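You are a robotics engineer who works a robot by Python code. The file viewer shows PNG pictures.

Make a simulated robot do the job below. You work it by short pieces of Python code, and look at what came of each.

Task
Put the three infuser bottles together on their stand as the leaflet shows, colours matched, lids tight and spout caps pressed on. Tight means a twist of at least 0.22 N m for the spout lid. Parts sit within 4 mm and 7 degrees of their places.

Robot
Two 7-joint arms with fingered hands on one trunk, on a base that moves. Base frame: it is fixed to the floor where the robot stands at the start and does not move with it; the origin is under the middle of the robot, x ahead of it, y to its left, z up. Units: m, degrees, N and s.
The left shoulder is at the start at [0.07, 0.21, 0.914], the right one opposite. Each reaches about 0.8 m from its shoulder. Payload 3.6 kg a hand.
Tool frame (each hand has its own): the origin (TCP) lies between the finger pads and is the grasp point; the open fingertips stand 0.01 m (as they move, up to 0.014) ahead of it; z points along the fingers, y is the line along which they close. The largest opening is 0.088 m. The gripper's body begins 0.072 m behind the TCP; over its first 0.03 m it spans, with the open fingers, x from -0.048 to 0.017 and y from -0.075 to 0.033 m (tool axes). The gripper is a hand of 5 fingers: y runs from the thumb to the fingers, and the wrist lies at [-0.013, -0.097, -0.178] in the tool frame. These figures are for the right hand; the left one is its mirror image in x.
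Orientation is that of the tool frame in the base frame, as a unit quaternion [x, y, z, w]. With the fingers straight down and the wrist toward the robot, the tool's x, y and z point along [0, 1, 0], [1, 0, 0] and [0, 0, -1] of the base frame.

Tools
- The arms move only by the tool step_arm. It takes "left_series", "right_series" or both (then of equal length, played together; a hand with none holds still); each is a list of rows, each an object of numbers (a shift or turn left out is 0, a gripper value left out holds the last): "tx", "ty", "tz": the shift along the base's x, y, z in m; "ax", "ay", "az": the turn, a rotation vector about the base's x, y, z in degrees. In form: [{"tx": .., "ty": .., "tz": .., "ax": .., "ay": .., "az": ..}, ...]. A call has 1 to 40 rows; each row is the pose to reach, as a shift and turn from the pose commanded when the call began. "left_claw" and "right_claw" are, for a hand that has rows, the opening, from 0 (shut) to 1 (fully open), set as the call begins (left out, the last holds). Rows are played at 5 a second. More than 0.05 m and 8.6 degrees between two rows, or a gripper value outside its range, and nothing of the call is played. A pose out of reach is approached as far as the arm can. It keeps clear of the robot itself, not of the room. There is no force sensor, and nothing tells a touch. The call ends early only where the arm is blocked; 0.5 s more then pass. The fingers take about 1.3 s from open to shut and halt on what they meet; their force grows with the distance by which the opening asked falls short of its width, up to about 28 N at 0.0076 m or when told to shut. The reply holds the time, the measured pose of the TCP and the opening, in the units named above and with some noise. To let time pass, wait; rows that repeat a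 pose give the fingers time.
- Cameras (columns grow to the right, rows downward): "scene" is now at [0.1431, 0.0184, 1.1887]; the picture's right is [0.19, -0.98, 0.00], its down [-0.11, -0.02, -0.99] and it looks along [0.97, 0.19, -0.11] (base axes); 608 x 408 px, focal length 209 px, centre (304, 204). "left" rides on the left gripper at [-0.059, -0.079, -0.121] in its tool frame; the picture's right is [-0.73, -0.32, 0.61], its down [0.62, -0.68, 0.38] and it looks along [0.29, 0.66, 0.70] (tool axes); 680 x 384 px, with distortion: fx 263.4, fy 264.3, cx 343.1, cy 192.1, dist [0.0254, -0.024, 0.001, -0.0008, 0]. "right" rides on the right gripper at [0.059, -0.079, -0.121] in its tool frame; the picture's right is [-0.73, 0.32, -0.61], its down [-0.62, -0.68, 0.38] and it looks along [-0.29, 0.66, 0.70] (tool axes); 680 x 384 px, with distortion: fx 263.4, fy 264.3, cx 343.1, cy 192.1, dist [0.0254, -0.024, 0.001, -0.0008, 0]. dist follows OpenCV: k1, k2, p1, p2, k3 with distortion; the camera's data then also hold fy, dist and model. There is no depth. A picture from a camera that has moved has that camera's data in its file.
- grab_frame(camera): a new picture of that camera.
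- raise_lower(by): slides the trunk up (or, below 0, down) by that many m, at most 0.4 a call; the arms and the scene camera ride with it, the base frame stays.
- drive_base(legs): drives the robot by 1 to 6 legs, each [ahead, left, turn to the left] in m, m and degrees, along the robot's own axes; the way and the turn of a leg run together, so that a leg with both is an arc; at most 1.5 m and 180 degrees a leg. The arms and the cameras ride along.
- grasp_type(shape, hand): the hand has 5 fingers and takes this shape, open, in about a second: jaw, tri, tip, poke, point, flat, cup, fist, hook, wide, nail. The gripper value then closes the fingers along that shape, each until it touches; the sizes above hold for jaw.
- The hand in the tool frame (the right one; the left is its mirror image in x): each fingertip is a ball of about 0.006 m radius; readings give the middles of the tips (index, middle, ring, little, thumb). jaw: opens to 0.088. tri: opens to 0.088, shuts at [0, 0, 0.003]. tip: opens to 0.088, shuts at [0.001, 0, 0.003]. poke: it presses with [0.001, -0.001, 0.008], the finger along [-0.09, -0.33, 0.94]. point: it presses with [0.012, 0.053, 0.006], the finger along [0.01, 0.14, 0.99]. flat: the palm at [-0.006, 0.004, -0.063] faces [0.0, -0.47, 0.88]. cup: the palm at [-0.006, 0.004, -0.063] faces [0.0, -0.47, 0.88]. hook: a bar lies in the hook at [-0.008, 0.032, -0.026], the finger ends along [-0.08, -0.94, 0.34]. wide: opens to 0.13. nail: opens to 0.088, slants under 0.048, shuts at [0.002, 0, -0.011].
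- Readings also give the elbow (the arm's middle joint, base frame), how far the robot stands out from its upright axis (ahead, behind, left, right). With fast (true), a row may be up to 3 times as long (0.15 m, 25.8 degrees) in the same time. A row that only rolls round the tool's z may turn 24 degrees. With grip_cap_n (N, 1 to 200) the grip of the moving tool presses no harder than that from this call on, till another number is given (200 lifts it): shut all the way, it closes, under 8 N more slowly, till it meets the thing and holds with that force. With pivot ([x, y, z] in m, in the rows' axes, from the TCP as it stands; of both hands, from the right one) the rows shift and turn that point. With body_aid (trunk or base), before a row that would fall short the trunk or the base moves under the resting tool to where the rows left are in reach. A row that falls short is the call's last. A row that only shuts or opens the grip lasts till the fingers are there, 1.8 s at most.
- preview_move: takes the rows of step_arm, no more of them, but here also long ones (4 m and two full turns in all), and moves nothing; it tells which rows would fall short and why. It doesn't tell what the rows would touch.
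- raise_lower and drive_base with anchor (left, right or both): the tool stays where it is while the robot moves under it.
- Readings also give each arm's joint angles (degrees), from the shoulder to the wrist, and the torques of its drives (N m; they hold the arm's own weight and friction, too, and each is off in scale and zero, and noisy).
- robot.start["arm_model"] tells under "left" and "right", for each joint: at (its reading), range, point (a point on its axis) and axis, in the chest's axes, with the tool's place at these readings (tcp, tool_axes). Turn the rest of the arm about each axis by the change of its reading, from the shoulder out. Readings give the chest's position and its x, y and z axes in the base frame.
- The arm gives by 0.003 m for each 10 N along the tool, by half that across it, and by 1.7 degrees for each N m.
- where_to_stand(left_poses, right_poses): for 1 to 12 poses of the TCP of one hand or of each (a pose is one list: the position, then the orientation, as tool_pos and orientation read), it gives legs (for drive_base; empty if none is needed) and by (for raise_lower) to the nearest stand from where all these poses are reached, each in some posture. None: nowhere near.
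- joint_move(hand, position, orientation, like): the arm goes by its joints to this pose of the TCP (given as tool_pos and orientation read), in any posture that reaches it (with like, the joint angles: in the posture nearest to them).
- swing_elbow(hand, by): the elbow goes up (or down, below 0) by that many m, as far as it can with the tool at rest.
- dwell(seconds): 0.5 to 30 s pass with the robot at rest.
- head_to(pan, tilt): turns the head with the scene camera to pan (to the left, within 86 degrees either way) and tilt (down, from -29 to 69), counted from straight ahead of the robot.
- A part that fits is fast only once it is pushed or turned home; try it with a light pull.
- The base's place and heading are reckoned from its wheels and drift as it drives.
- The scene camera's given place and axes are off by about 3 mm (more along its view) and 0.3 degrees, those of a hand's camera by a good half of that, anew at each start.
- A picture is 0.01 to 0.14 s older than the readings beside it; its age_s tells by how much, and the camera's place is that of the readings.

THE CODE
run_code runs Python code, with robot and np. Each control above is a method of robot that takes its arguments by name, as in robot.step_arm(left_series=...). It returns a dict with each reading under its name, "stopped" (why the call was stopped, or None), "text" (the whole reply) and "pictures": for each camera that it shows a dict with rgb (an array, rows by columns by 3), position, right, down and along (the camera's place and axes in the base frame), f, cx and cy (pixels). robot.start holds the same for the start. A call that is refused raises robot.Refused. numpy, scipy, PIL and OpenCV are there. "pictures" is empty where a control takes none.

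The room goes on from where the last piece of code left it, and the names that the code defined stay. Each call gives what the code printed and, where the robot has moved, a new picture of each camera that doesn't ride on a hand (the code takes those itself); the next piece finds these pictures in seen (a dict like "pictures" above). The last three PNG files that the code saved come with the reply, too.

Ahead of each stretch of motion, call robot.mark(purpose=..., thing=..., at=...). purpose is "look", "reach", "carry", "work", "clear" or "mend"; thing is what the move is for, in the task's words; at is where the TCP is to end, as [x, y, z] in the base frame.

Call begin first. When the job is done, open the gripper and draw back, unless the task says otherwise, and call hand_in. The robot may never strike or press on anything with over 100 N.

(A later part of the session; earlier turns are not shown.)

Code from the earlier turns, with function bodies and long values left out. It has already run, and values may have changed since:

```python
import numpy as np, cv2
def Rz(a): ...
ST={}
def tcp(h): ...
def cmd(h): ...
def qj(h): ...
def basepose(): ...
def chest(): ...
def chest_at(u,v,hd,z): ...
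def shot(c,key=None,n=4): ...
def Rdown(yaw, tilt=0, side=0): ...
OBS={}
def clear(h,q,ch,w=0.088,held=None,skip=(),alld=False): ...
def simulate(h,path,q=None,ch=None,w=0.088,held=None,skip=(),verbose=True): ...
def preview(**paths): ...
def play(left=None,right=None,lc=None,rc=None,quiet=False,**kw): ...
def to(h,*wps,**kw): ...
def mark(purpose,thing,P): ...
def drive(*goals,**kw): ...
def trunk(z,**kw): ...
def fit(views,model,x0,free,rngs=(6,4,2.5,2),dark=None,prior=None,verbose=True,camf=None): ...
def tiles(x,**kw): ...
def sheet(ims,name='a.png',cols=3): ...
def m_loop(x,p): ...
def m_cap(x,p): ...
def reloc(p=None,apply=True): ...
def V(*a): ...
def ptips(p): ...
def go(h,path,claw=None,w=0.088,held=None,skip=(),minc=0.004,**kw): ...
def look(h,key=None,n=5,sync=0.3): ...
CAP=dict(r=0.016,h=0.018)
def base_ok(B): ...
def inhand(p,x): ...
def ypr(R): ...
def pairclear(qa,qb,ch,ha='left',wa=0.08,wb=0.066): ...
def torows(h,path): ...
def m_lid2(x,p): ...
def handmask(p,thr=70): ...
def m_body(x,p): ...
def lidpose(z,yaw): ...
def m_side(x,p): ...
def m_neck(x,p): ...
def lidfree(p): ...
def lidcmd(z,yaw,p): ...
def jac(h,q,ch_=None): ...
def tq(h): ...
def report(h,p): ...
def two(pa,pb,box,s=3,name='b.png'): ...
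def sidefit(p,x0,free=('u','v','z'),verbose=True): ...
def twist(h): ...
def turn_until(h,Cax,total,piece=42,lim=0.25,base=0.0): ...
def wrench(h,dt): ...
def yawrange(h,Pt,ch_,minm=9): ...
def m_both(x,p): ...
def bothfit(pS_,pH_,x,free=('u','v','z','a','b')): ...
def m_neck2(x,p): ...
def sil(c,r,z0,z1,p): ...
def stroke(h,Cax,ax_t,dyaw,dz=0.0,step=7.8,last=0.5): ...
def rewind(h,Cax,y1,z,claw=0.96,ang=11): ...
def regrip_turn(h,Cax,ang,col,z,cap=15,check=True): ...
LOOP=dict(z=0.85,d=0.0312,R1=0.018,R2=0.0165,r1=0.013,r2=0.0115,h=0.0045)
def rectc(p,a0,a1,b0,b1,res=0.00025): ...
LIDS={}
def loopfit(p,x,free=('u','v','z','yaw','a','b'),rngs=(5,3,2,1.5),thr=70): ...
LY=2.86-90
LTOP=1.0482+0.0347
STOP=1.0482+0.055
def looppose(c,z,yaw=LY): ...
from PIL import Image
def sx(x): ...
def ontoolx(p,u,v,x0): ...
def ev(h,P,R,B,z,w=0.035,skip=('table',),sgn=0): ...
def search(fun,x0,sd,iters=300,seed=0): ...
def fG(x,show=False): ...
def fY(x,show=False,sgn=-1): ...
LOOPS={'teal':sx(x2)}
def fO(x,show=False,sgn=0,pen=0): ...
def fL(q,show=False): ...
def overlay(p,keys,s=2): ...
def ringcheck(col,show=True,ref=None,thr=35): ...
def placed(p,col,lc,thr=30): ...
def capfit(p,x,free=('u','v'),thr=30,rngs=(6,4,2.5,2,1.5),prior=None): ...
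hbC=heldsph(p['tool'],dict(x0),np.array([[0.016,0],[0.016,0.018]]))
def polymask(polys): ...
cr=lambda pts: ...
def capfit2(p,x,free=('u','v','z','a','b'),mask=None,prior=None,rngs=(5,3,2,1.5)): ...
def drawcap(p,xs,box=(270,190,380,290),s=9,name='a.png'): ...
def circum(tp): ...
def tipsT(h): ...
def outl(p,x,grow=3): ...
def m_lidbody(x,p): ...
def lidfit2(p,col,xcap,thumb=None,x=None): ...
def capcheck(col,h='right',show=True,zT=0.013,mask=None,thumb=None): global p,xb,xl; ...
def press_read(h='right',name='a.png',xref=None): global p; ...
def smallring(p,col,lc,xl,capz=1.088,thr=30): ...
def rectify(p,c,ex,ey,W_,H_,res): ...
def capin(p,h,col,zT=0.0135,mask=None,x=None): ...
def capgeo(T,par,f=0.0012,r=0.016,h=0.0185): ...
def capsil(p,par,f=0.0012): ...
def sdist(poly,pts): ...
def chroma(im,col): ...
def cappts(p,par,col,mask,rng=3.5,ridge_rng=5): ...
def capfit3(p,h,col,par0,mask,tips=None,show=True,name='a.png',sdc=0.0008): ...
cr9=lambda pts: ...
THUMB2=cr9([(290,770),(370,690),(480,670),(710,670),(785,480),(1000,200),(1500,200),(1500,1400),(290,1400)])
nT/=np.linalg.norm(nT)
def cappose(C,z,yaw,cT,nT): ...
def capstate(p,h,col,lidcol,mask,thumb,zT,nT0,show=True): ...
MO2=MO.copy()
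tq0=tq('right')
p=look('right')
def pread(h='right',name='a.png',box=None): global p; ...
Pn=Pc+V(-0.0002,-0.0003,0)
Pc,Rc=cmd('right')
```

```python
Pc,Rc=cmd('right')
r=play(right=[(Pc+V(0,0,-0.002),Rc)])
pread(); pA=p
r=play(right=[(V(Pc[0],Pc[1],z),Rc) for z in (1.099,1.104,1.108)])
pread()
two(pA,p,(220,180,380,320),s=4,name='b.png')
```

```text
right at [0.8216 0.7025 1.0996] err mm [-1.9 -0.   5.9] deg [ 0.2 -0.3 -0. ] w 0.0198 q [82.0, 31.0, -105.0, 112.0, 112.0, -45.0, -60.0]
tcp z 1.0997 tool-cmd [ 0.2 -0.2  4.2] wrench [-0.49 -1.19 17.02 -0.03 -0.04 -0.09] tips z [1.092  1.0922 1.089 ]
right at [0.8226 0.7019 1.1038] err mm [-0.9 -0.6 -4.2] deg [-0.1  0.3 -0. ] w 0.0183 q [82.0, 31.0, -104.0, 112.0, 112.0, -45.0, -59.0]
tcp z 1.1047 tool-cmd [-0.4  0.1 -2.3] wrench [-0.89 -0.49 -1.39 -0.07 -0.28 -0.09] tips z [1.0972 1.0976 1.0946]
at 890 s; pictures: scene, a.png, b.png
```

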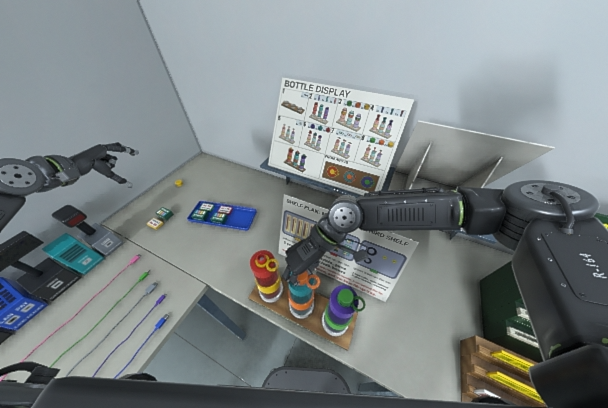

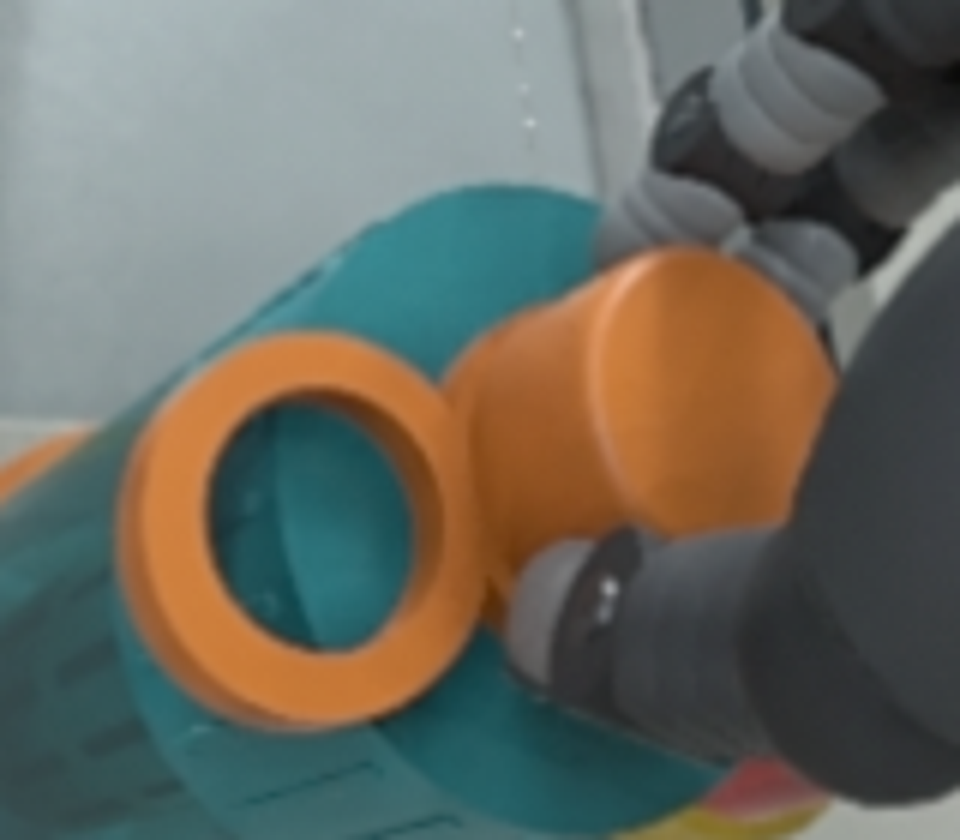

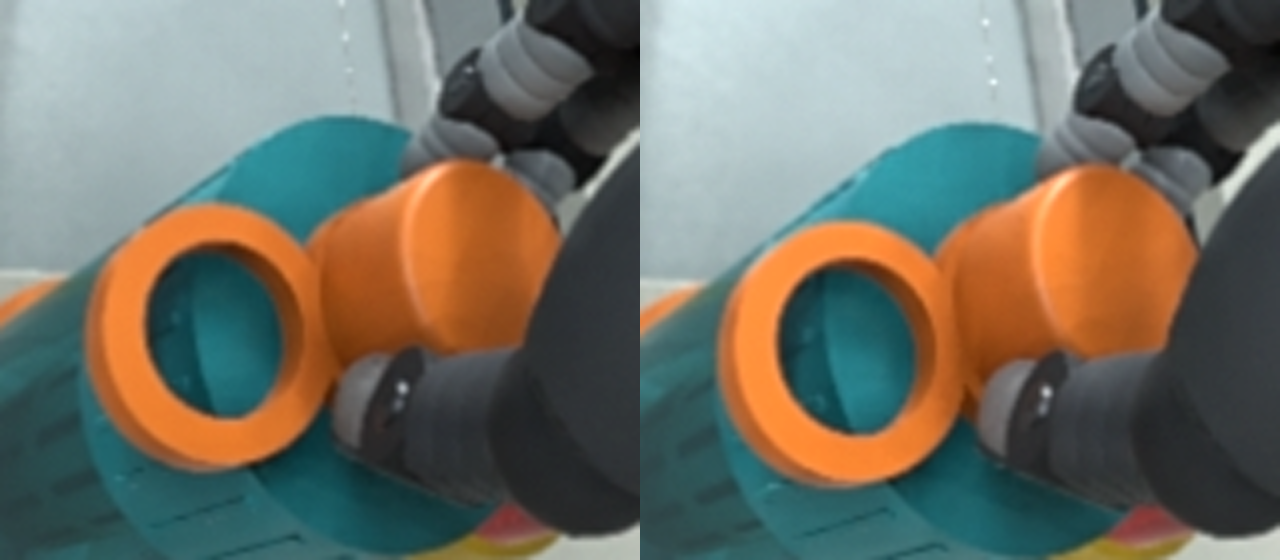

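```python
def loopdir(p,col,lc,dz,thumb,capz=None):
    x=dict(LIDS[col]); x=sx(x); x['z']=1.0482+dz
    xcap=dict(CAP,u=x['u'],v=x['v'],z=1.088+dz,a=0,b=0,h=0.0185)
    xl=lidfit2(p,col,xcap,thumb=thumb,x=x)
    xcap.update(u=xl['u'],v=xl['v'])
    y=dict(LOOP); y.update(u=xl['u'],v=xl['v'],z=LTOP+dz,yaw=LY+3,a=0,b=0,col=lc)
    m=handmask(p,30)&~outl(p,xcap,2)&polymask([thumb])
    y=fit([dict(p,mask=m)],m_loop,y,['u','v','yaw'],rngs=(6,4,3,2,1.5))
    a=np.radians(y['yaw']); sc=np.array([y['u']+0.0312*np.cos(a)-xl['u'],y['v']+0.0312*np.sin(a)-xl['v']])
    print('dz',dz,'loop off',np.round([1000*(y['u']-xl['u']),1000*(y['v']-xl['v'])],1),'yaw err',round(y['yaw']-LY,1),'dir from axis err',round(np.degrees(np.arctan2(sc[1],sc[0]))-LY,1))
    return xl,y
xl,y=loopdir(pA,'teal','orange',0,THUMB2)
xl,y=loopdir(p,'teal','orange',0.003,THUMB2)
t=tiles(y,size=700,pad=20); sheet(t,name='b.png',cols=1)
```

```text
{'u': 0.8282, 'v': 0.7031} sd [0.0001, 0.0002] n [72] med px 0.26
{'u': 0.8286, 'v': 0.7032, 'yaw': -83.2984} sd [0.0001, 0.0001, 0.2805] n [215] med px 0.42
dz 0 loop off [0.4 0.1] yaw err 3.8 dir from axis err 4.7
{'u': 0.8275, 'v': 0.7034} sd [0.0001, 0.0002] n [80] med px 0.28
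{'u': 0.828, 'v': 0.7034, 'yaw': -80.8559} sd [0.0001, 0.0001, 0.2809] n [209] med px 0.40
dz 0.003 loop off [ 0.5 -0. ] yaw err 6.3 dir from axis err 7.2
at 890 s; pictures: b.png
```

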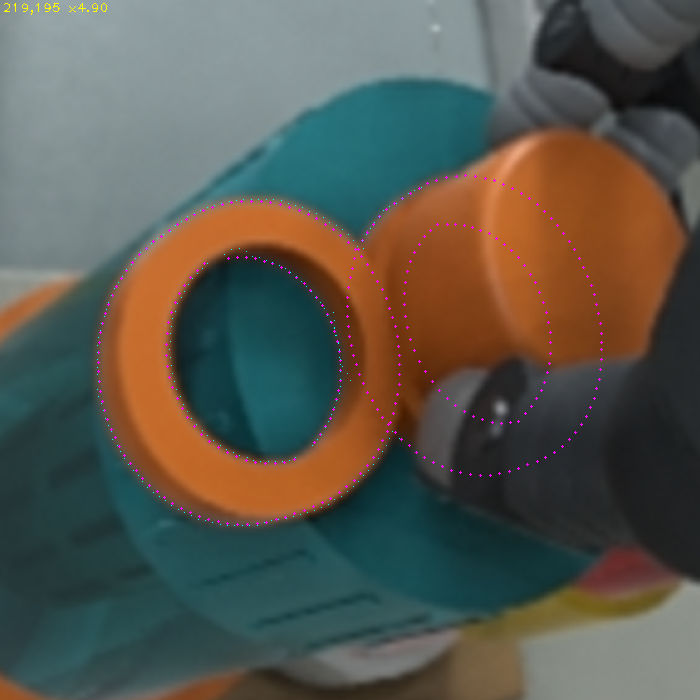

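```python
Pc,Rc=cmd('right'); ax=V(0.8275,0.7034,Pc[2])
def rotp(a,z): 
    P=ax+Rz(a)@(Pc-ax); P[2]=z; return (P,Rz(a)@Rc)
r=play(right=[rotp(-3.5,1.1075),rotp(-6.8,1.106),rotp(-6.8,1.1012)])
pread()
xl,y=loopdir(p,'teal','orange',0.0,THUMB2)
```

```text
right at [0.8236 0.7033 1.1013] err mm [0.3 0.3 0.1] deg [0.1 0.2 0.1] w 0.0192 q [83.0, 32.0, -106.0, 115.0, 107.0, -40.0, -51.0]
tcp z 1.1001 tool-cmd [ 0.2  0.9 -0.7] wrench [ 0.13 -0.09  5.45 -0.09 -0.06  0.04] tips z [1.091  1.0921 1.0904]
{'u': 0.8282, 'v': 0.7039} sd [0.0001, 0.0001] n [83] med px 0.26
{'u': 0.8285, 'v': 0.7037, 'yaw': -87.0379} sd [0.0001, 0.0001, 0.2426] n [217] med px 0.29
dz 0.0 loop off [ 0.3 -0.2] yaw err 0.1 dir from axis err 0.7
at 891 s; pictures: scene, a.png
```

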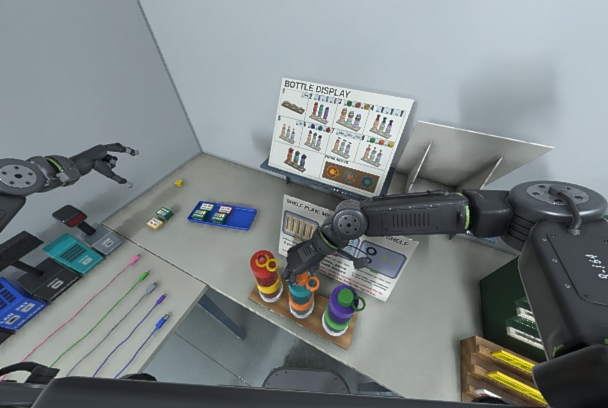

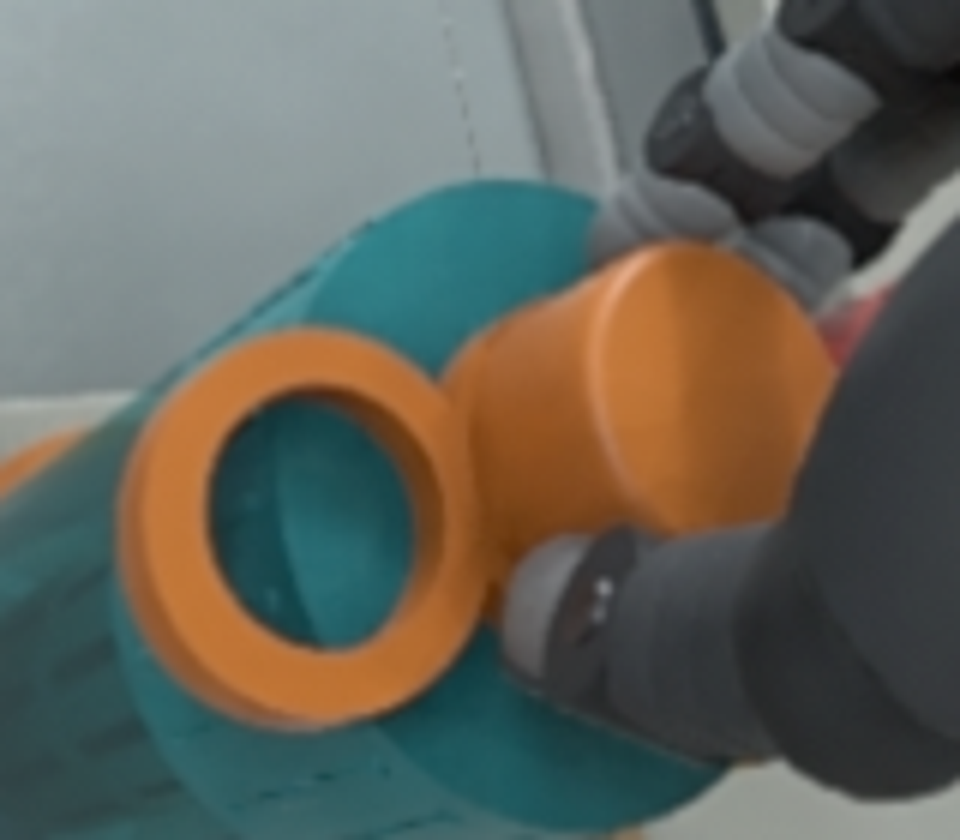

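```python
Pc,Rc=cmd('right'); Pd=Pc+V(0,0,0.0015)
path=to('right',(Pd+V(0,0,0.035),Rc),(Pd+V(0.0,-0.035,0.06),Rz(-20)@Rc),rnd=0.012,step=0.025)
mark('clear','orange cap',path[-1][0])
r=play(right=[(Pd,Rc)],rc=0.52)
r=go('right',path,w=0.046,skip=('tspout','tbot'))
OBS['tspout']=('c',np.array([0.8275,0.703]),0.018,1.08,1.107)
p=look('right')
Image.fromarray(np.clip(255*(p['rgb']/255.)**0.8,0,255).astype(np.uint8)).resize((1360,768),Image.BICUBIC).save('a.png')
NOT=[(0,0),(1,0),(1,1)]
for col,lc in (('teal','orange'),('purple','green')):
    try: xl,y=loopdir(p,col,lc,0.0,NOT)
    except Exception as e: print(col,repr(e))
```

```text
right at [0.8235 0.7036 1.0998] err mm [ 0.2  0.2 -2.6] deg [0.  0.2 0.2] w 0.0265 q [83.0, 32.0, -106.0, 115.0, 107.0, -40.0, -51.0]
right n 6 ikerr 0.0000 jmargin (21, 4, 5) clear [(0.057, 'pspout', 'tip', 5), (0.059, 'rbot', 'tip', 0), (0.062, 'pbot', 'tip', 0), (0.072, 'rspout', 'curl', 0)] q [96.0, 43.0, -111.0, 133.0, 88.0, -32.0, -11.0]
right at [0.8238 0.6686 1.1602] err mm [ 0.5  0.2 -2.2] deg [-0.  -0.2  0.1] w 0.046 q [97.0, 42.0, -112.0, 133.0, 87.0, -31.0, -10.0]
{'u': 0.8262, 'v': 0.7034} sd [0.0001, 0.0002] n [73] med px 0.21
{'u': 0.8263, 'v': 0.7037, 'yaw': -87.088} sd [0.0002, 0.0001, 0.4216] n [142] med px 0.21
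dz 0.0 loop off [0.1 0.4] yaw err 0.1 dir from axis err 0.3
{'u': 0.8319, 'v': 0.5877} sd [0.0, 0.0] n [223] med px 0.21
{'u': 0.8322, 'v': 0.5875, 'yaw': -83.8651} sd [0.0001, 0.0001, 0.2767] n [75] med px 0.14
dz 0.0 loop off [ 0.4 -0.2] yaw err 3.3 dir from axis err 3.9
at 894 s; pictures: scene, a.png
```

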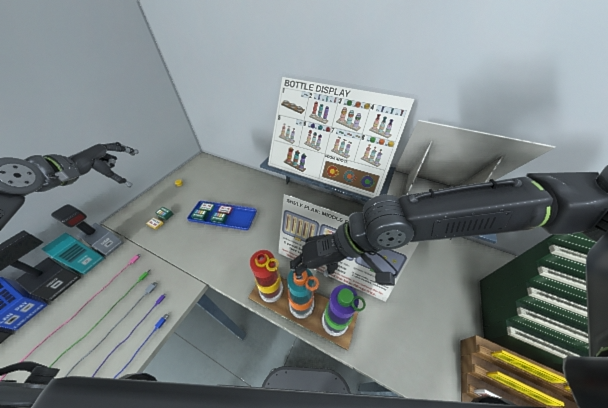

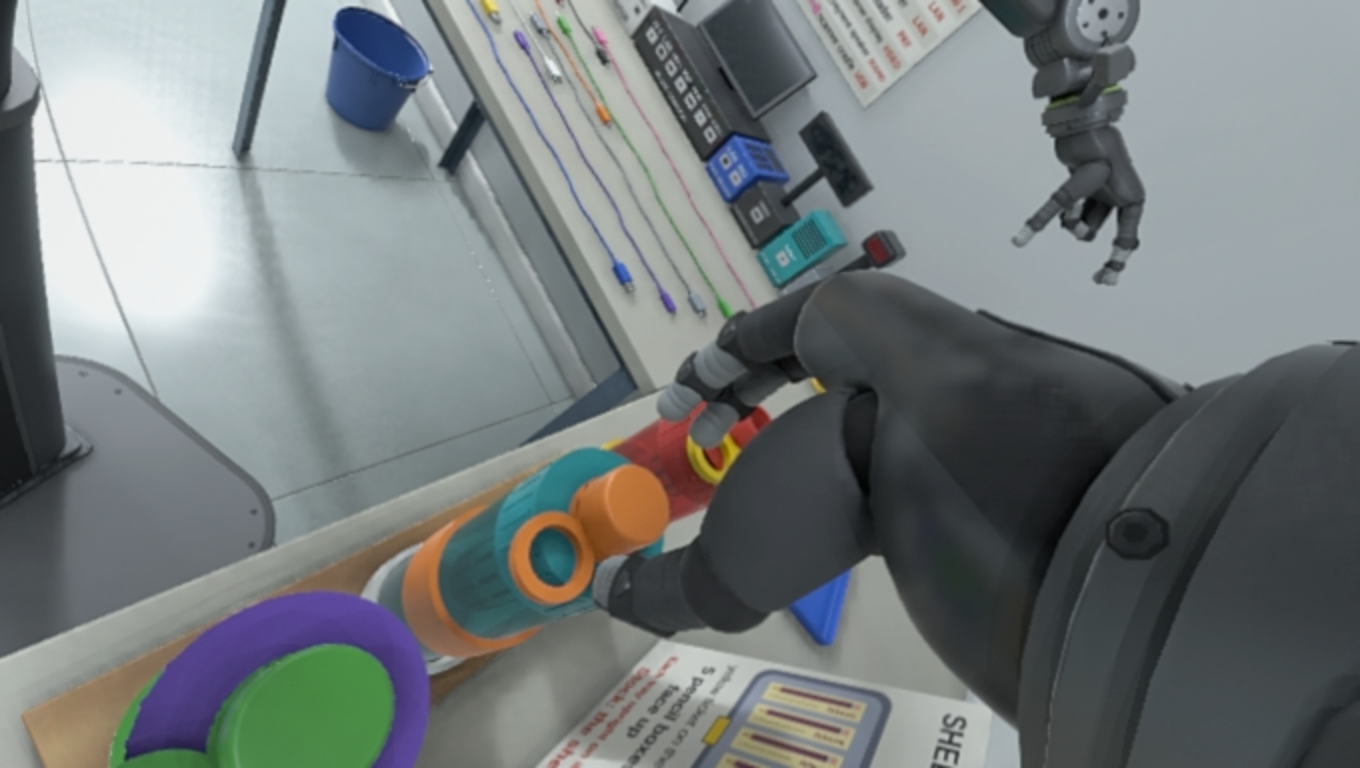

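```python
YC=V(1.065,1.5584,0.8635)
def fY(x,show=False):
    u,v,hd,z,yaw,tilt=x
    if not (base_ok((u+0.012,v+0.012,hd,z)) and base_ok((u+0.012,v,hd+1.5,z)) and base_ok((u+0.012,v,hd-1.5,z))) or abs(tilt)>6 or u>0.57: return -200
    r=ev('left',YC,Rdown(yaw,tilt,0),(u,v,hd),z,w=0.055,skip=('table','ycap','ltable'),sgn=-1)
    if show: print(np.round(x,3),r)
    return r[0]-0.5*abs(tilt)+20*(z-1.17)
for x0 in [(0.56,0.79,-8,1.15,60,4),(0.56,0.78,0,1.15,60,4),(0.52,0.79,10,1.15,60,4)]:
    x,s=search(fY,x0,(0.02,0.02,6,0.04,12,2),400); fY(x,True)
print({k:OBS[k][1:3] for k in ('ltable','till','lwall','chalk','box2','tray','traybox')})
```

```text
[  0.542   0.759 -22.439   1.389   4.517  -0.014] (-99, None, None, None)
[  0.522   0.778 -13.804   1.389  23.252  -0.021] (-99, None, None, None)
[  0.498   0.769 -17.976   1.39   13.907   0.028] (-99, None, None, None)
{'ltable': (array([0.   , 1.32 , 0.814]), array([0.72 , 0.31 , 0.036])), 'till': (array([0.4 , 1.53, 0.98]), array([0.33, 0.09, 0.14])), 'lwall': (array([1.   , 1.755, 1.2  ]), array([2. , 0.1, 1. ])), 'chalk': (array([0.882, 1.437, 0.863]), array([0.024, 0.032, 0.013])), 'box2': (array([0.825, 1.43 , 0.865]), array([0.025, 0.035, 0.01 ])), 'tray': (array([1.012, 1.205, 0.857]), array([0.06 , 0.145, 0.008])), 'traybox': (array([0.997, 1.255, 0.865]), array([0.05 , 0.085, 0.014]))}
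at 894 s; pictures: none, as the robot has not moved
```

```python
for hd in (-15,-8,-3,3,10):
    row=[]
    for u in (0.52,0.55,0.58,0.60):
        vs=[v for v in np.arange(0.70,0.88,0.005) if base_ok((u,v,hd,1.17))]
        if not vs: row.append((u,None)); continue
        v=max(vs)-0.01
        best=max([ (ev('left',YC,Rdown(yaw,4,0),(u,v,hd),z,w=0.055,skip=('table','ycap','ltable'),sgn=-1),yaw,z) for yaw in (30,45,60,75) for z in (1.12,1.17,1.22)],key=lambda t:t[0][0])
        row.append((u,round(v,3),int(best[0][0]),best[1],best[2],best[0][3][3] if best[0][3] else None))
    print(hd,row)
```

```text
-15 [(0.52, np.float64(0.81), -99, 30, 1.12, None), (0.55, np.float64(0.81), 26, 60, 1.12, 39), (0.58, np.float64(0.805), 35, 60, 1.12, 47), (0.6, np.float64(0.8), 35, 60, 1.12, 50)]
-8 [(0.52, np.float64(0.81), -99, 30, 1.12, None), (0.55, np.float64(0.805), 20, 60, 1.12, 33), (0.58, np.float64(0.8), 31, 60, 1.12, 43), (0.6, np.float64(0.795), 35, 60, 1.12, 48)]
-3 [(0.52, np.float64(0.8), -99, 30, 1.12, None), (0.55, np.float64(0.795), -99, 30, 1.12, None), (0.58, np.float64(0.795), 25, 60, 1.12, 38), (0.6, np.float64(0.79), 31, 60, 1.12, 43)]
3 [(0.52, np.float64(0.79), -99, 30, 1.12, None), (0.55, np.float64(0.78), -99, 30, 1.12, None), (0.58, np.float64(0.78), -99, 30, 1.12, None), (0.6, np.float64(0.78), 18, 60, 1.12, 31)]
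10 [(0.52, np.float64(0.78), -99, 30, 1.12, None), (0.55, np.float64(0.77), -99, 30, 1.12, None), (0.58, np.float64(0.765), -99, 30, 1.12, None), (0.6, np.float64(0.77), -99, 30, 1.12, None)]
at 894 s; pictures: none, as the robot has not moved
```

```python
LB=(0.575,0.795,-13); ZL=1.14
Bc=np.array(basepose()); ch=chest(); zc=ch[0][2]
print([bool(base_ok(tuple(Bc+(np.array(LB)-Bc)*s)+(1.39,))) for s in np.linspace(0,1,11)])
LE=(0.40,0.78,0)
for rel,yaw in (((0.22,-0.42,-0.17),70),((0.25,-0.45,-0.15),60),((0.18,-0.45,-0.17),60)):
    Pr=ch[0]+ch[1]@V(*rel); Rr=Rdown(yaw+Bc[2],15)
    path=to('right',(V(0.83,0.52,1.19),Rdown(110,8)),(Pr,Rr),rnd=0.08,step=0.045)
    q=simulate('right',path,w=0.046); q=np.array(q[-1] if np.ndim(q)==2 else q) if not isinstance(q,tuple) else q
    print(type(q), q if not isinstance(q,tuple) else [type(a) for a in q])
    break
print([clear('left',qj('left'),chest_at(*(Bc+(np.array(LB)-Bc)*s),zc),0.08) for s in np.linspace(0,1,6)],[clear('left',qj('left'),chest_at(*LB,z),0.08) for z in (1.3,1.2,1.14)])
```

```text
[True, True, True, True, True, True, True, True, True, True, True]
right n 11 ikerr 0.0209 jmargin (0, 3, 3) clear [(0.05, 'pspout', 'tip', 0), (0.054, 'tspout', 'tip', 0), (0.071, 'pbot', 'tip', 0), (0.074, 'CHEST', 'cam', 1)] q [87.0, 127.0, -94.0, 116.0, 141.0, -79.0, -89.0]
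<class 'numpy.ndarray'> {'err': np.float64(0.020889873307201184), 'margin': 0, 'clear': 0.05, 'q': array([ 87.44627938, 127.42382165, -93.53046197, 116.42458522, 141.31814955, -79.39759534, -88.90603046]), 'qs': [array([  98.38879637,   47.95643666, -113.19461821,  136.44441797,   87.38539917,  -31.02251962,  -10.87250854]), array([ 100.47011851,   59.12249033, -115.1065688 ,  142.56325978,   89.36536589,  -32.48672588,  -14.33595715]), array([ 113.36775016,   68.08993973, -128.54317456,  144.        ,  104.18725793,  -31.63530326,  -29.91023598]), array([ 132.23371441,   79.37919149, -147.        ,  144.        ,  116.43305089,  -37.94442752,  -44.84843525]), array([ 140.33958405,  102.74946415, -147.        ,  144.        ,  112.64337257,  -58.94147096,  -46.58310276]), array([ 136.88723277,  118.73392013, -135.07531471,  144.        ,  112.55025348,  -73.60518168,  -49.36349406]), array([ 127.13829372,  124.54690181, -121.80664135,  141.4576815 ,  117.22589023,  -77.73542182,  -56.07895903]), array([ 115.15443538,  126.27873646, -110.72573683,  135.45927272,  124.19518063,  -78.29823229,  -65.52203071]), array([ 104.05556256,  127.29052531, -102.43653008,  128.37199542,  130.90607741,  -78.73248483,  -74.87738938]), array([ 92.98860714, 127.55444294, -96.07676359, 120.33684928, 137.82665184, -79.23099834, -84.34875151]), array([ 87.44627938, 127.42382165, -93.53046197, 116.42458522, 141.31814955, -79.39759534, -88.90603046])], 'ws': [(0.05, 'pspout', 'tip', 0), (0.054, 'tspout', 'tip', 0), (0.071, 'pbot', 'tip', 0), (0.074, 'CHEST', 'cam', 1), (0.076, 'tbot', 'tip', 0), (0.191, 'board', 'curl', 4), (0.214, 'easel', 'curl', 10), (0.224, 'HEAD', 'upper', 10), (0.228, 'rates2', 'wrist', 10)]}
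[(0.186, 'CHEST', 'upper'), (0.186, 'CHEST', 'upper'), (0.186, 'CHEST', 'upper'), (0.186, 'CHEST', 'upper'), (0.124, 'wall', 'tip'), (0.064, 'wall', 'tip')] [(0.064, 'wall', 'tip'), (0.064, 'wall', 'tip'), (0.064, 'wall', 'tip')]
at 894 s; pictures: none, as the robot has not moved
```

```python
pathR=to('right',(V(0.88,0.55,1.19),Rdown(112,6)),(V(0.98,0.36,1.19),Rdown(85,10)),rnd=0.08,n=10)
PL=ch[0]+ch[1]@V(0.45,0.58,-0.15); RL=Rdown(40+Bc[2],12,-5)
pathL=to('left',(PL,RL),n=10)
sR=simulate('right',pathR,w=0.046); sL=simulate('left',pathL,w=0.06)
print(len(pathR),len(pathL),preview(left=pathL,right=pathR)['text'][:40])
for h,s in (('right',sR),('left',sL)):
    print(h,[clear(h,s['q'],chest_at(*(Bc+(np.array(LB)-Bc)*k),zc),0.06) for k in np.linspace(0,1,5)],[clear(h,s['q'],chest_at(*LB,z),0.06) for z in (1.3,1.2,1.14)])
```

```text
right n 10 ikerr 0.0000 jmargin (16, 4, 3) clear [(0.052, 'pspout', 'tip', 0), (0.053, 'tspout', 'tip', 0), (0.072, 'pbot', 'tip', 0), (0.076, 'tbot', 'tip', 0)] q [106.0, 110.0, -111.0, 123.0, 121.0, -58.0, -59.0]
left n 10 ikerr 0.0000 jmargin (12, 6, 9) clear [(0.186, 'CHEST', 'upper', 5), (0.195, 'till', 'tip', 9), (0.261, 'HEAD', 'upper', 0), (0.342, 'lwall', 'curl', 9)] q [-28.0, 72.0, 43.0, 107.0, 46.0, -69.0, 48.0]
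preview: every row is in reach
left fingertips at the last pose, as now bent (base frame): [[1.423, 0.416, 1.249], [1.418, 0.431, 1.248], [1.354, 0.424, 1.284], [1.348, 0.433, 1.288], [1.334, 0.389, 1.23]]
right fingertips at the last pose, as now bent (base frame): [[0.98, -0.413, 1.19], [0.989, -0.424, 1.191], [0.966, -0.463, 1.234], [0.971, -0.472, 1.239], [0.941, -0.457, 1.18]]
10 10 every row is in reach
left fingertips at
right [(0.113, 'board', 'tip'), (0.128, 'board', 'tip'), (0.149, 'board', 'tip'), (0.177, 'board', 'tip'), (0.179, 'pbot', 'tip')] [(0.143, 'pbot', 'fing'), (0.139, 'pbot', 'fing'), (0.103, 'table', 'tip')]
left [(0.186, 'CHEST', 'upper'), (0.186, 'CHEST', 'upper'), (0.186, 'CHEST', 'upper'), (0.186, 'CHEST', 'upper'), (0.142, 'wall', 'fing')] [(0.142, 'wall', 'fing'), (0.115, 'till', 'elbow'), (0.103, 'shelf', 'cam')]
at 894 s; pictures: scene
```

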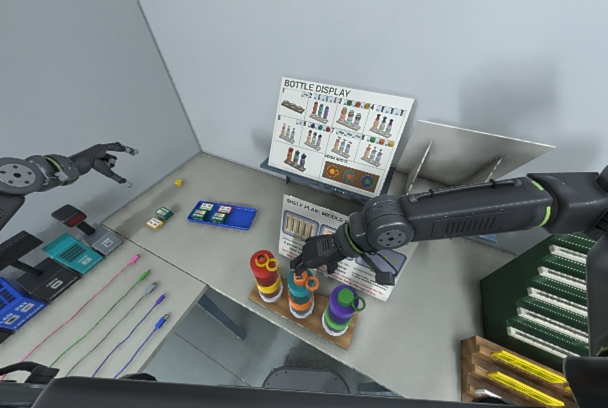

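```python
mark('reach','yellow cap',YC)
r=play(left=pathL,right=pathR,lc=0.6,rc=0.8,grip_cap_n=20)
zc=chest()[0][2]
cl=[[clear(h,qj(h),chest_at(*(Bc+(np.array(LB)-Bc)*k),zc),0.07) for k in np.linspace(0,1,5)] for h in ('left','right')]
print(cl)
if min(c[0] for l in cl for c in l)>0.06:
    r=drive(LB); print(r['stopped']); print(reloc()); print(basepose(),chest()[0],tcp('left')[0],tcp('right')[0])
    print([[clear(h,qj(h),chest_at(*basepose(),z),0.07) for z in (1.3,1.2,1.14)] for h in ('left','right')])
    print({k:v for k,v in ST.items() if 'out' in k or 'stand' in k})
```

```text
left at [0.6958 1.2551 1.2415] err mm [-2.   0.3 -0.2] deg [-0.   0.  -0.2] w 0.0529 q [-25.0, 70.0, 41.0, 106.0, 46.0, -69.0, 46.0]
right at [0.9777 0.3591 1.1897] err mm [-2.3 -0.9 -0.3] deg [-0.1  0.1  0.1] w 0.0716 q [106.0, 110.0, -112.0, 123.0, 121.0, -58.0, -59.0]
[[(0.185, 'CHEST', 'upper'), (0.185, 'CHEST', 'upper'), (0.185, 'CHEST', 'upper'), (0.185, 'CHEST', 'upper'), (0.139, 'wall', 'fing')], [(0.111, 'board', 'tip'), (0.125, 'board', 'tip'), (0.146, 'board', 'tip'), (0.174, 'board', 'tip'), (0.175, 'pbot', 'tip')]]
base [  0.575   0.797 -13.193]
None
drift [-0.0007 -0.0038 -0.187 ] n 240 med 0.04
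[-0.00069923 -0.00381896 -0.18704199]
[  0.57424082   0.7935262  -13.38023423] [0.57632545 0.79481629 1.3969    ] [1.15176604 1.25535161 1.2425    ] [0.81946489 0.37700134 1.1892    ]
[[(0.137, 'wall', 'fing'), (0.113, 'shelf', 'cam'), (0.101, 'shelf', 'cam')], [(0.142, 'pbot', 'tip'), (0.137, 'psl', 'tip'), (0.099, 'table', 'tip')]]
{'stands out': [0.493, 0.267, 0.631, 0.568], "right joints allow a turn about the tool's z of": [50.0, -40.0], "left joints allow a turn about the tool's z of": [110.0, -30.0]}
at 900 s; pictures: scene
```

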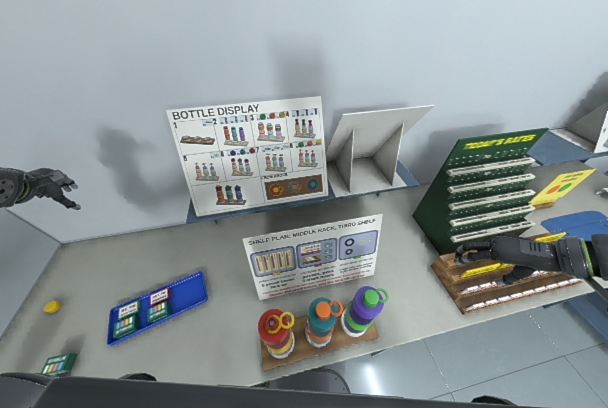

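```python
ps=shot('scene',n=5)
xy_=dict(CAP,u=1.065,v=1.5584,z=0.85,col='yellow',a=0,b=0,h=0.0185)
try: fit([ps],m_cap,xy_,['u','v'])
except Exception as e: print(repr(e))
r=trunk(ZL)
RY=Rdown(60,3)
path=to('left',(V(1.10,1.42,0.96),Rdown(48,7,-2)),(V(1.063,1.553,0.897),RY),rnd=0.06,step=0.04)
s=simulate('left',path+[(YC,RY)],w=0.053,skip=('ycap',))
print(preview(left=path+[(YC,RY)])['text'][:300])
```

```text
{'u': 1.0624, 'v': 1.5585} sd [0.0008, 0.0011] n [31] med px 0.31
chest z 1.141
left n 11 ikerr 0.0000 jmargin (10, 6, 2) clear [(0.034, 'table', 'tip', 10), (0.043, 'lwall', 'curl', 10), (0.09, 'till', 'elbow', 7), (0.098, 'traybox', 'tip', 4)] q [10.0, 79.0, -10.0, 34.0, 66.0, -44.0, 29.0]
preview: every row is in reach
left fingertips at the last pose, as now bent (base frame): [[1.887, 0.376, 0.861], [1.882, 0.39, 0.862], [1.84, 0.391, 0.909], [1.836, 0.4, 0.915], [1.822, 0.364, 0.86]]
every row is in reach
left fingertips at the last pose, as now bent (base frame): [[1.887, 0.376, 0.861], [1.882, 0.39, 0.862], [1.84, 0.391, 0.909], [1.836, 0.4, 0.915], [1.822, 0.364, 0.86]]
at 904 s; pictures: scene
```

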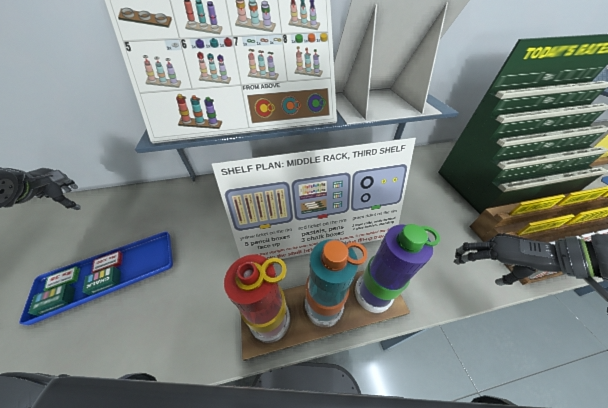

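```python
r=play(left=path)
print(clear('left',qj('left'),chest(),0.053,skip=('ycap',)),chest()[0])
p=look('left')
xy_=capfit(p,xy_,rngs=(9,6,4,2.5,1.5))
T=p['tool']; print(np.round(1000*tipsT('left'),1),T[0],cmd('left')[0])
t=tiles(xy_,size=700,pad=40); sheet(t,name='b.png',cols=1)
```

```text
left at [1.0626 1.5518 0.8959] err mm [-0.4 -1.2 -1.1] deg [-0.   0.1  0. ] w 0.0529 q [-11.0, 79.0, 21.0, 44.0, 56.0, -52.0, 31.0]
(0.05, 'lwall', 'curl') [0.57539739 0.7944866  1.1388    ]
{'u': 1.0641, 'v': 1.5572} sd [0.0001, 0.0001] n [115] med px 0.22
[[ -7.8  32.3   3.8]
 [  7.7  31.7   3.3]
 [ -0.8 -33.    2.7]] [1.06277567 1.55160333 0.89516666] [1.0629327 1.552581  0.89645  ]
at 907 s; pictures: scene, b.png
```

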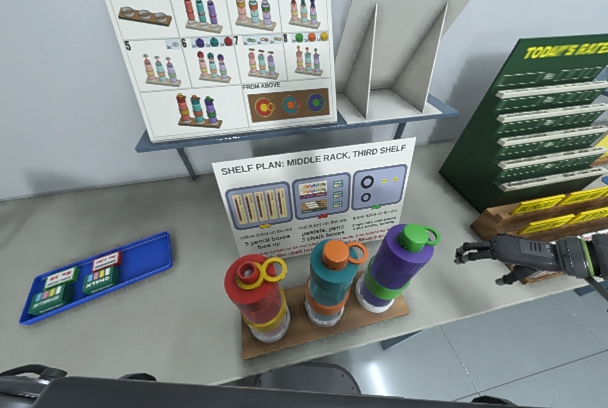

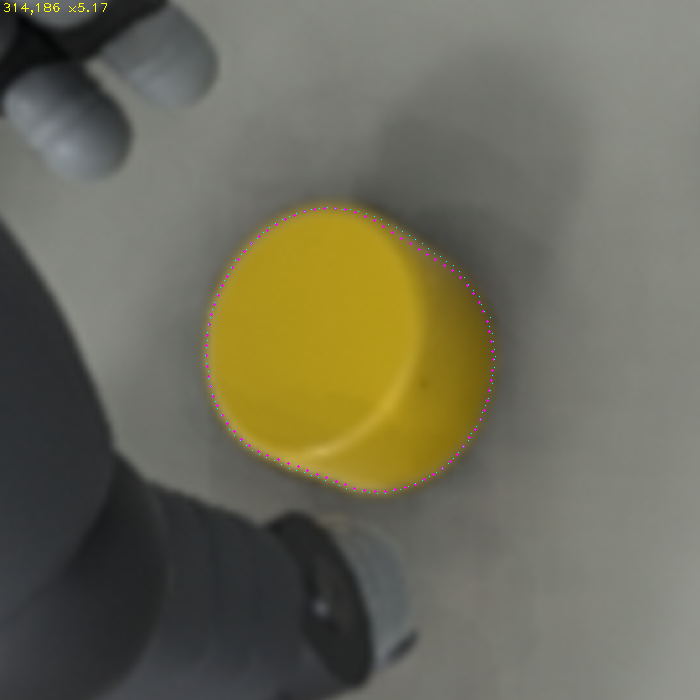

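```python
RY=Rdown(60,1)
Pg=V(xy_['u']+0.0002,xy_['v']+0.0008,0.8645)
path=[(Pg+V(0,0,0.022),Rdown(60,2)),(Pg+V(0,0,0.009),RY),(Pg,RY)]
t=preview(left=path)['text']
if t.startswith('every'):
    r=play(left=path)
    p=look('left'); xy_=capfit(p,xy_); T=p['tool']
    print('axis at tip height in tool',np.round(1000*(V(xy_['u'],xy_['v'],T[0][2]-0.0025)-T[0])@T[1],1),T[0],inhand(p,xy_))
    pY0=p
```

```text
preview: every row is in reach
left fingertips at the last pose, as now bent (base frame): [[1.887, 0.377, 0.861], [1.882, 0.391, 0.862], [1.841, 0.392, 0.911], [1.837, 0.402, 0.917], [1.822, 0.365, 0.862]]
left at [1.0659 1.5565 0.8635] err mm [ 1.6 -1.5 -1. ] deg [ 0.  -0.1 -0.1] w 0.0529 q [15.0, 75.0, 0.0, 31.0, 55.0, -50.0, 23.0]
{'u': 1.066, 'v': 1.5585} sd [0.0001, 0.0001] n [118] med px 0.63
axis at tip height in tool [0.9 0.4 2.5] [1.06658978 1.55767094 0.86372716] (array([ 0.9,  0.2, 13.7]), array([ 0.002,  0.018, -1.   ]))
at 908 s; pictures: scene
```

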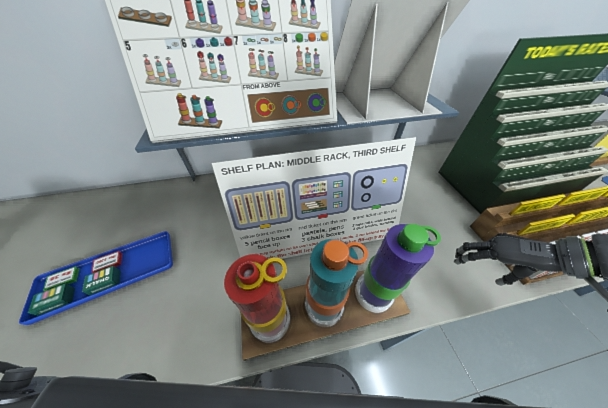

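```python
Pc,Rc=cmd('left')
r=play(left=[(Pc,Rc)],lc=0.0,grip_cap_n=20)
print(np.round(1000*tipsT('left'),1),circum(tipsT('left')))
mark('carry','yellow cap',V(0.8235,0.8187,1.10))
r=play(left=[(Pc+V(0,-0.002,0.012),Rc),(Pc+V(-0.002,-0.015,0.04),Rc)])
print(np.round(1000*tipsT('left'),1),circum(tipsT('left')))
OBS.pop('ycap',None)
p=look('left')
Image.fromarray(np.clip(255*(p['rgb'][180:300,300:430]/255.)**0.8,0,255).astype(np.uint8)).resize((1040,960),Image.BICUBIC).save('a.png')
Bc=tuple(basepose())
for yaw in (-180,-165,-150,-135,-120):
    print(yaw,[ev('left',V(0.8235,0.8187,z),Rdown(yaw),Bc,1.39,w=0.03,skip=('rspout','rbot'),sgn=-1) for z in (1.10,1.14)])
```

```text
left at [1.0658 1.5564 0.8634] err mm [ 0.8 -1.5 -0.9] deg [-0.  -0.1 -0. ] w 0.0258 q [15.0, 75.0, 0.0, 31.0, 55.0, -50.0, 23.0]
[[ -7.6  16.8   2.9]
 [  7.8  17.5   3.4]
 [  0.  -20.    2.1]] (array([ 0.00090808, -0.00062768]), np.float64(0.019393591451982193))
left at [1.0638 1.542  0.9063] err mm [ 0.8 -0.9  2. ] deg [ 0.1  0.  -0. ] w 0.0221 q [-16.0, 80.0, 26.0, 46.0, 57.0, -56.0, 32.0]
[[ -6.8  16.1   2.5]
 [  7.7  17.    2.7]
 [ -0.6 -20.5   2.7]] (array([ 0.0015585 , -0.00130922]), np.float64(0.019311793063793468))
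-180 [(np.float64(23.9), 24, (0.053, 'CHEST', 'fing'), [97, 32, -122, 129, 118, -57, -90]), (np.float64(22.1), 22, (0.053, 'CHEST', 'fing'), [104, 33, -121, 132, 125, -59, -90])]
-165 [(np.float64(21.7), 22, (0.055, 'CHEST', 'fing'), [90, 41, -115, 132, 110, -56, -75]), (np.float64(18.9), 19, (0.055, 'CHEST', 'fing'), [91, 44, -108, 135, 114, -62, -72])]
-150 [(np.float64(18.0), 18, (0.052, 'tspout', 'curl'), [97, 44, -124, 136, 108, -43, -64]), (np.float64(15.1), 15, (0.059, 'CHEST', 'fing'), [110, 42, -129, 139, 120, -40, -68])]
-135 [(np.float64(13.8), 14, (0.052, 'tspout', 'curl'), [99, 47, -128, 140, 97, -35, -45]), (np.float64(10.7), 11, (0.065, 'CHEST', 'fing'), [113, 45, -133, 143, 109, -32, -49])]
-120 [(-99, None, None, None), (-99, None, None, None)]
at 911 s; pictures: scene, a.png
```

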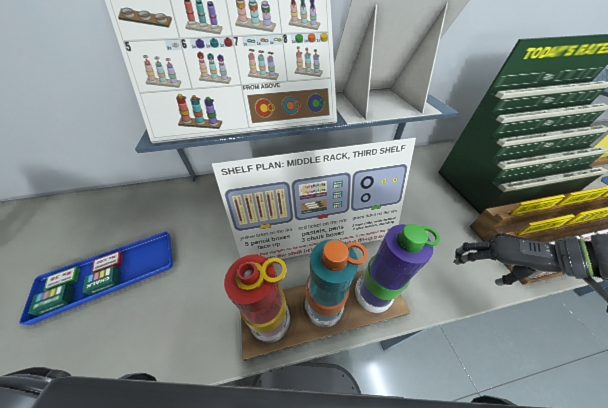

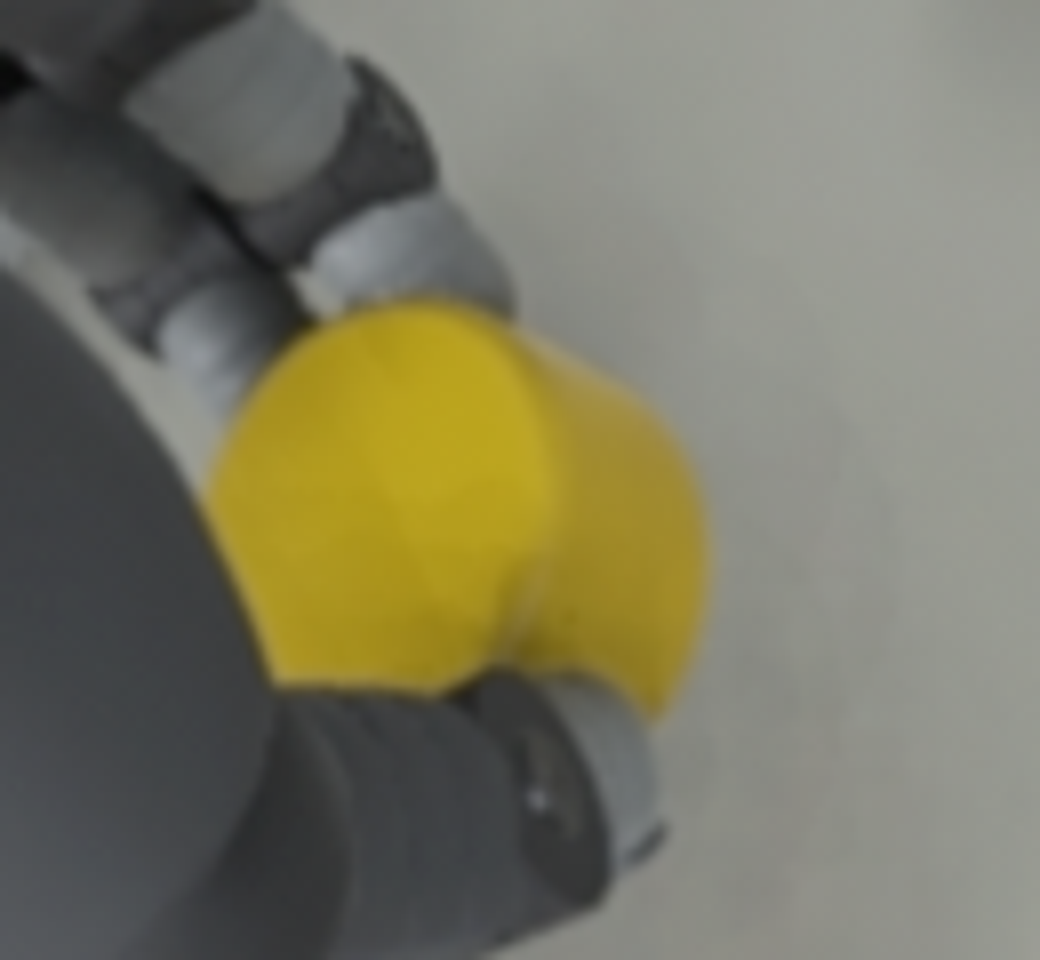

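```python
LE=(0.39,0.78,0)
path=to('left',(V(1.075,1.42,0.955),Rdown(40,0)),(V(1.11,1.21,0.965),Rdown(0,0)),rnd=0.06,step=0.04)
s=simulate('left',path,w=0.03)
t=preview(left=path)['text']; print(t[:30])
Bc=np.array(basepose())
c1=[clear('left',s['q'],chest_at(*Bc,z),0.03) for z in (1.2,1.3,1.39)]
c2=[clear('left',s['q'],chest_at(*(Bc+(np.array(LE)-Bc)*k),1.39),0.03) for k in np.linspace(0,1,5)]
c3=[clear('right',qj('right'),chest_at(*(Bc+(np.array(LE)-Bc)*k),1.39),0.07) for k in np.linspace(0,1,5)]
print(c1,c2,c3,[bool(base_ok(tuple(Bc+(np.array(LE)-Bc)*k)+(1.39,))) for k in np.linspace(0,1,9)])
```

```text
left n 11 ikerr 0.0000 jmargin (7, 6, 4) clear [(0.075, 'lwall', 'curl', 0), (0.082, 'traybox', 'tip', 5), (0.083, 'table', 'tip', 0), (0.089, 'till', 'elbow', 1)] q [-43.0, 74.0, 54.0, 107.0, 70.0, -67.0, 19.0]
preview: every row is in reach
left fingertips at the last pose, as now bent (base frame): [[1.653, 0.075, 0.963], [1.664, 0.085, 0.963], [1.657, 0.11, 1.02], [1.664, 0.117, 1.025], [1.631, 0.104, 0.964]]
every row is in reach
left fin
[(0.112, 'till', 'elbow'), (0.15, 'shelf', 'tip'), (0.177, 'wall', 'fing')] [(0.177, 'wall', 'fing'), (0.189, 'CHEST', 'upper'), (0.189, 'CHEST', 'upper'), (0.189, 'CHEST', 'upper'), (0.177, 'till', 'curl')] [(0.174, 'pbot', 'tip'), (0.164, 'pbot', 'tip'), (0.156, 'pbot', 'tip'), (0.15, 'pspout', 'tip'), (0.149, 'pspout', 'tip')] [True, True, True, True, True, True, True, True, True]
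at 911 s; pictures: scene
```

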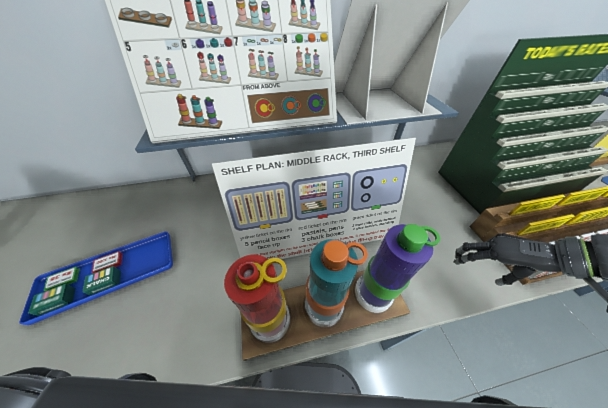

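```python
r=play(left=path)
print(np.round(1000*circum(tipsT('left'))[0],1))
r=trunk(1.39)
print(np.round(1000*circum(tipsT('left'))[0],1),clear('left',qj('left'),chest(),0.03))
r=drive(LE); print(r['stopped']); print(reloc()); print(basepose(),chest()[0],tcp('left')[0],ypr(tcp('left')[1]))
print(np.round(1000*tipsT('left'),1),np.round(1000*circum(tipsT('left'))[0],1))
p=look('left')
cr8=lambda pts:[(300+a/8,180+b/8) for a,b in pts]
THUMBL=cr8([(690,720),(600,650),(490,640),(430,665),(290,660),(220,490),(0,200),(-500,200),(-500,1400),(720,1400)])
ML=polymask([THUMBL])
cT=V(0.001,-0.001,0.0135); nT=V(0,0.018,-1)
parY=capfit3(p,'left','yellow',[0.001,-0.001,0.0135,0,0.018],ML)
```

```text
left at [1.1091 1.2091 0.9662] err mm [-0.9 -0.9  1.2] deg [-0.2 -0.1 -0.1] w 0.022 q [-37.0, 72.0, 50.0, 108.0, 69.0, -70.0, 18.0]
[ 1.5 -1. ]
chest z 1.3863
[ 1.  -1.4] (0.179, 'wall', 'fing')
base [0.388 0.785 0.02 ]
None
drift [ 0.001   0.0005 -0.0053] n 230 med 0.05
[ 0.0010148   0.000533   -0.00533355]
[0.38936838 0.78567387 0.01443222] [0.39810708 0.78169832 1.3858    ] [0.82013499 1.30911343 1.2135    ] [13.4 -0.2 -0. ]
[[ -7.4  15.6   3.5]
 [  6.6  16.    2.4]
 [ -1.1 -20.5   1.9]] [ 0.1 -1.7]
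cap in tool mm [-0.1 -3.  10.4] normal [0.014 0.013] n 71 18 rms 0.42 circum [ 0.1 -1.7]
at 919 s; pictures: scene, a.png
```

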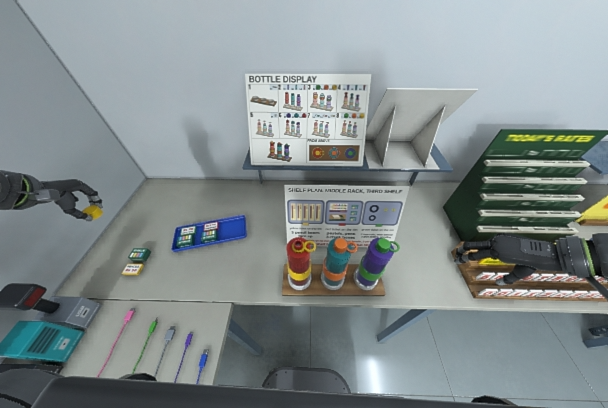

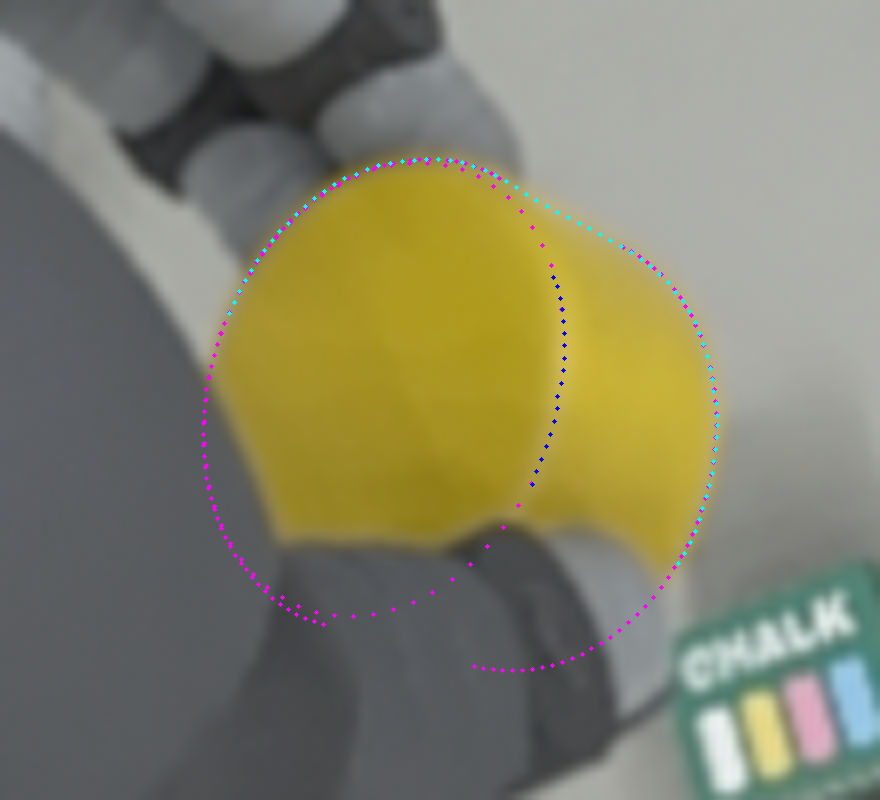

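```python
cT=V(0.0012,-0.0013,0.0135); nT=V(0.008,0.015,-1); nT/=np.linalg.norm(nT)
C=np.array([0.8235,0.8187])
P1,R1=cappose(C,STOP+0.008,-35,cT,nT); P2,R2=cappose(C,1.081,-35,cT,nT)
path=to('left',(V(0.87,1.05,1.17),Rdown(-25)),(V(0.827,0.84,1.148),R1),(P1,R1),rnd=0.06,step=0.04)
s=simulate('left',path+[(P2,R2)],w=0.03,held=hbC,skip=('rspout',))
print(pairclear(s['q'],qj('right'),chest(),'left',0.03,0.07))
t=preview(left=path+[(P2,R2)])['text']
if t.startswith('every'):
    r=play(left=path)
    LOOPS['red']=dict(LOOPS['teal'],u=0.8232,v=0.8175,yaw=-85.5,col='yellow')
    p=look('left')
    cw,xl,c=capstate(p,'left','yellow','red',ML,THUMBL,0.0135,nT)
    t=tiles(xl,size=700,pad=20); sheet(t,name='b.png',cols=1)
```

```text
left n 15 ikerr 0.0335 jmargin (0, 1, 12) clear [(0.014, 'rbot', 'held', 14), (0.084, 'tbot', 'tip', 13), (0.089, 'tspout', 'tip', 13), (0.118, 'rsl', 'held', 14)] q [-66.0, 147.0, 41.0, 129.0, 30.0, -36.0, 95.0]
(np.float64(0.301), 'upper', 'upper')
preview: left hand would fall short: row 14, 15 (row 14: joint 1, 2 at its end (1 is at the shoulder); short by 0.019 m and 0.0 degrees; another posture of the arm reaches the last pose; with body_aid the robot looks for a place from which the rows are in reach)
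left fingertips at the last pose, as now bent (base frame): [[1.161, -0.01, 1.092], [1.174, -0.008, 1.092], [1.184, 0.016, 1.15], [1.194, 0.019, 1.154], [1.16, 0.026, 1.093]]
at 919 s; pictures: scene
```

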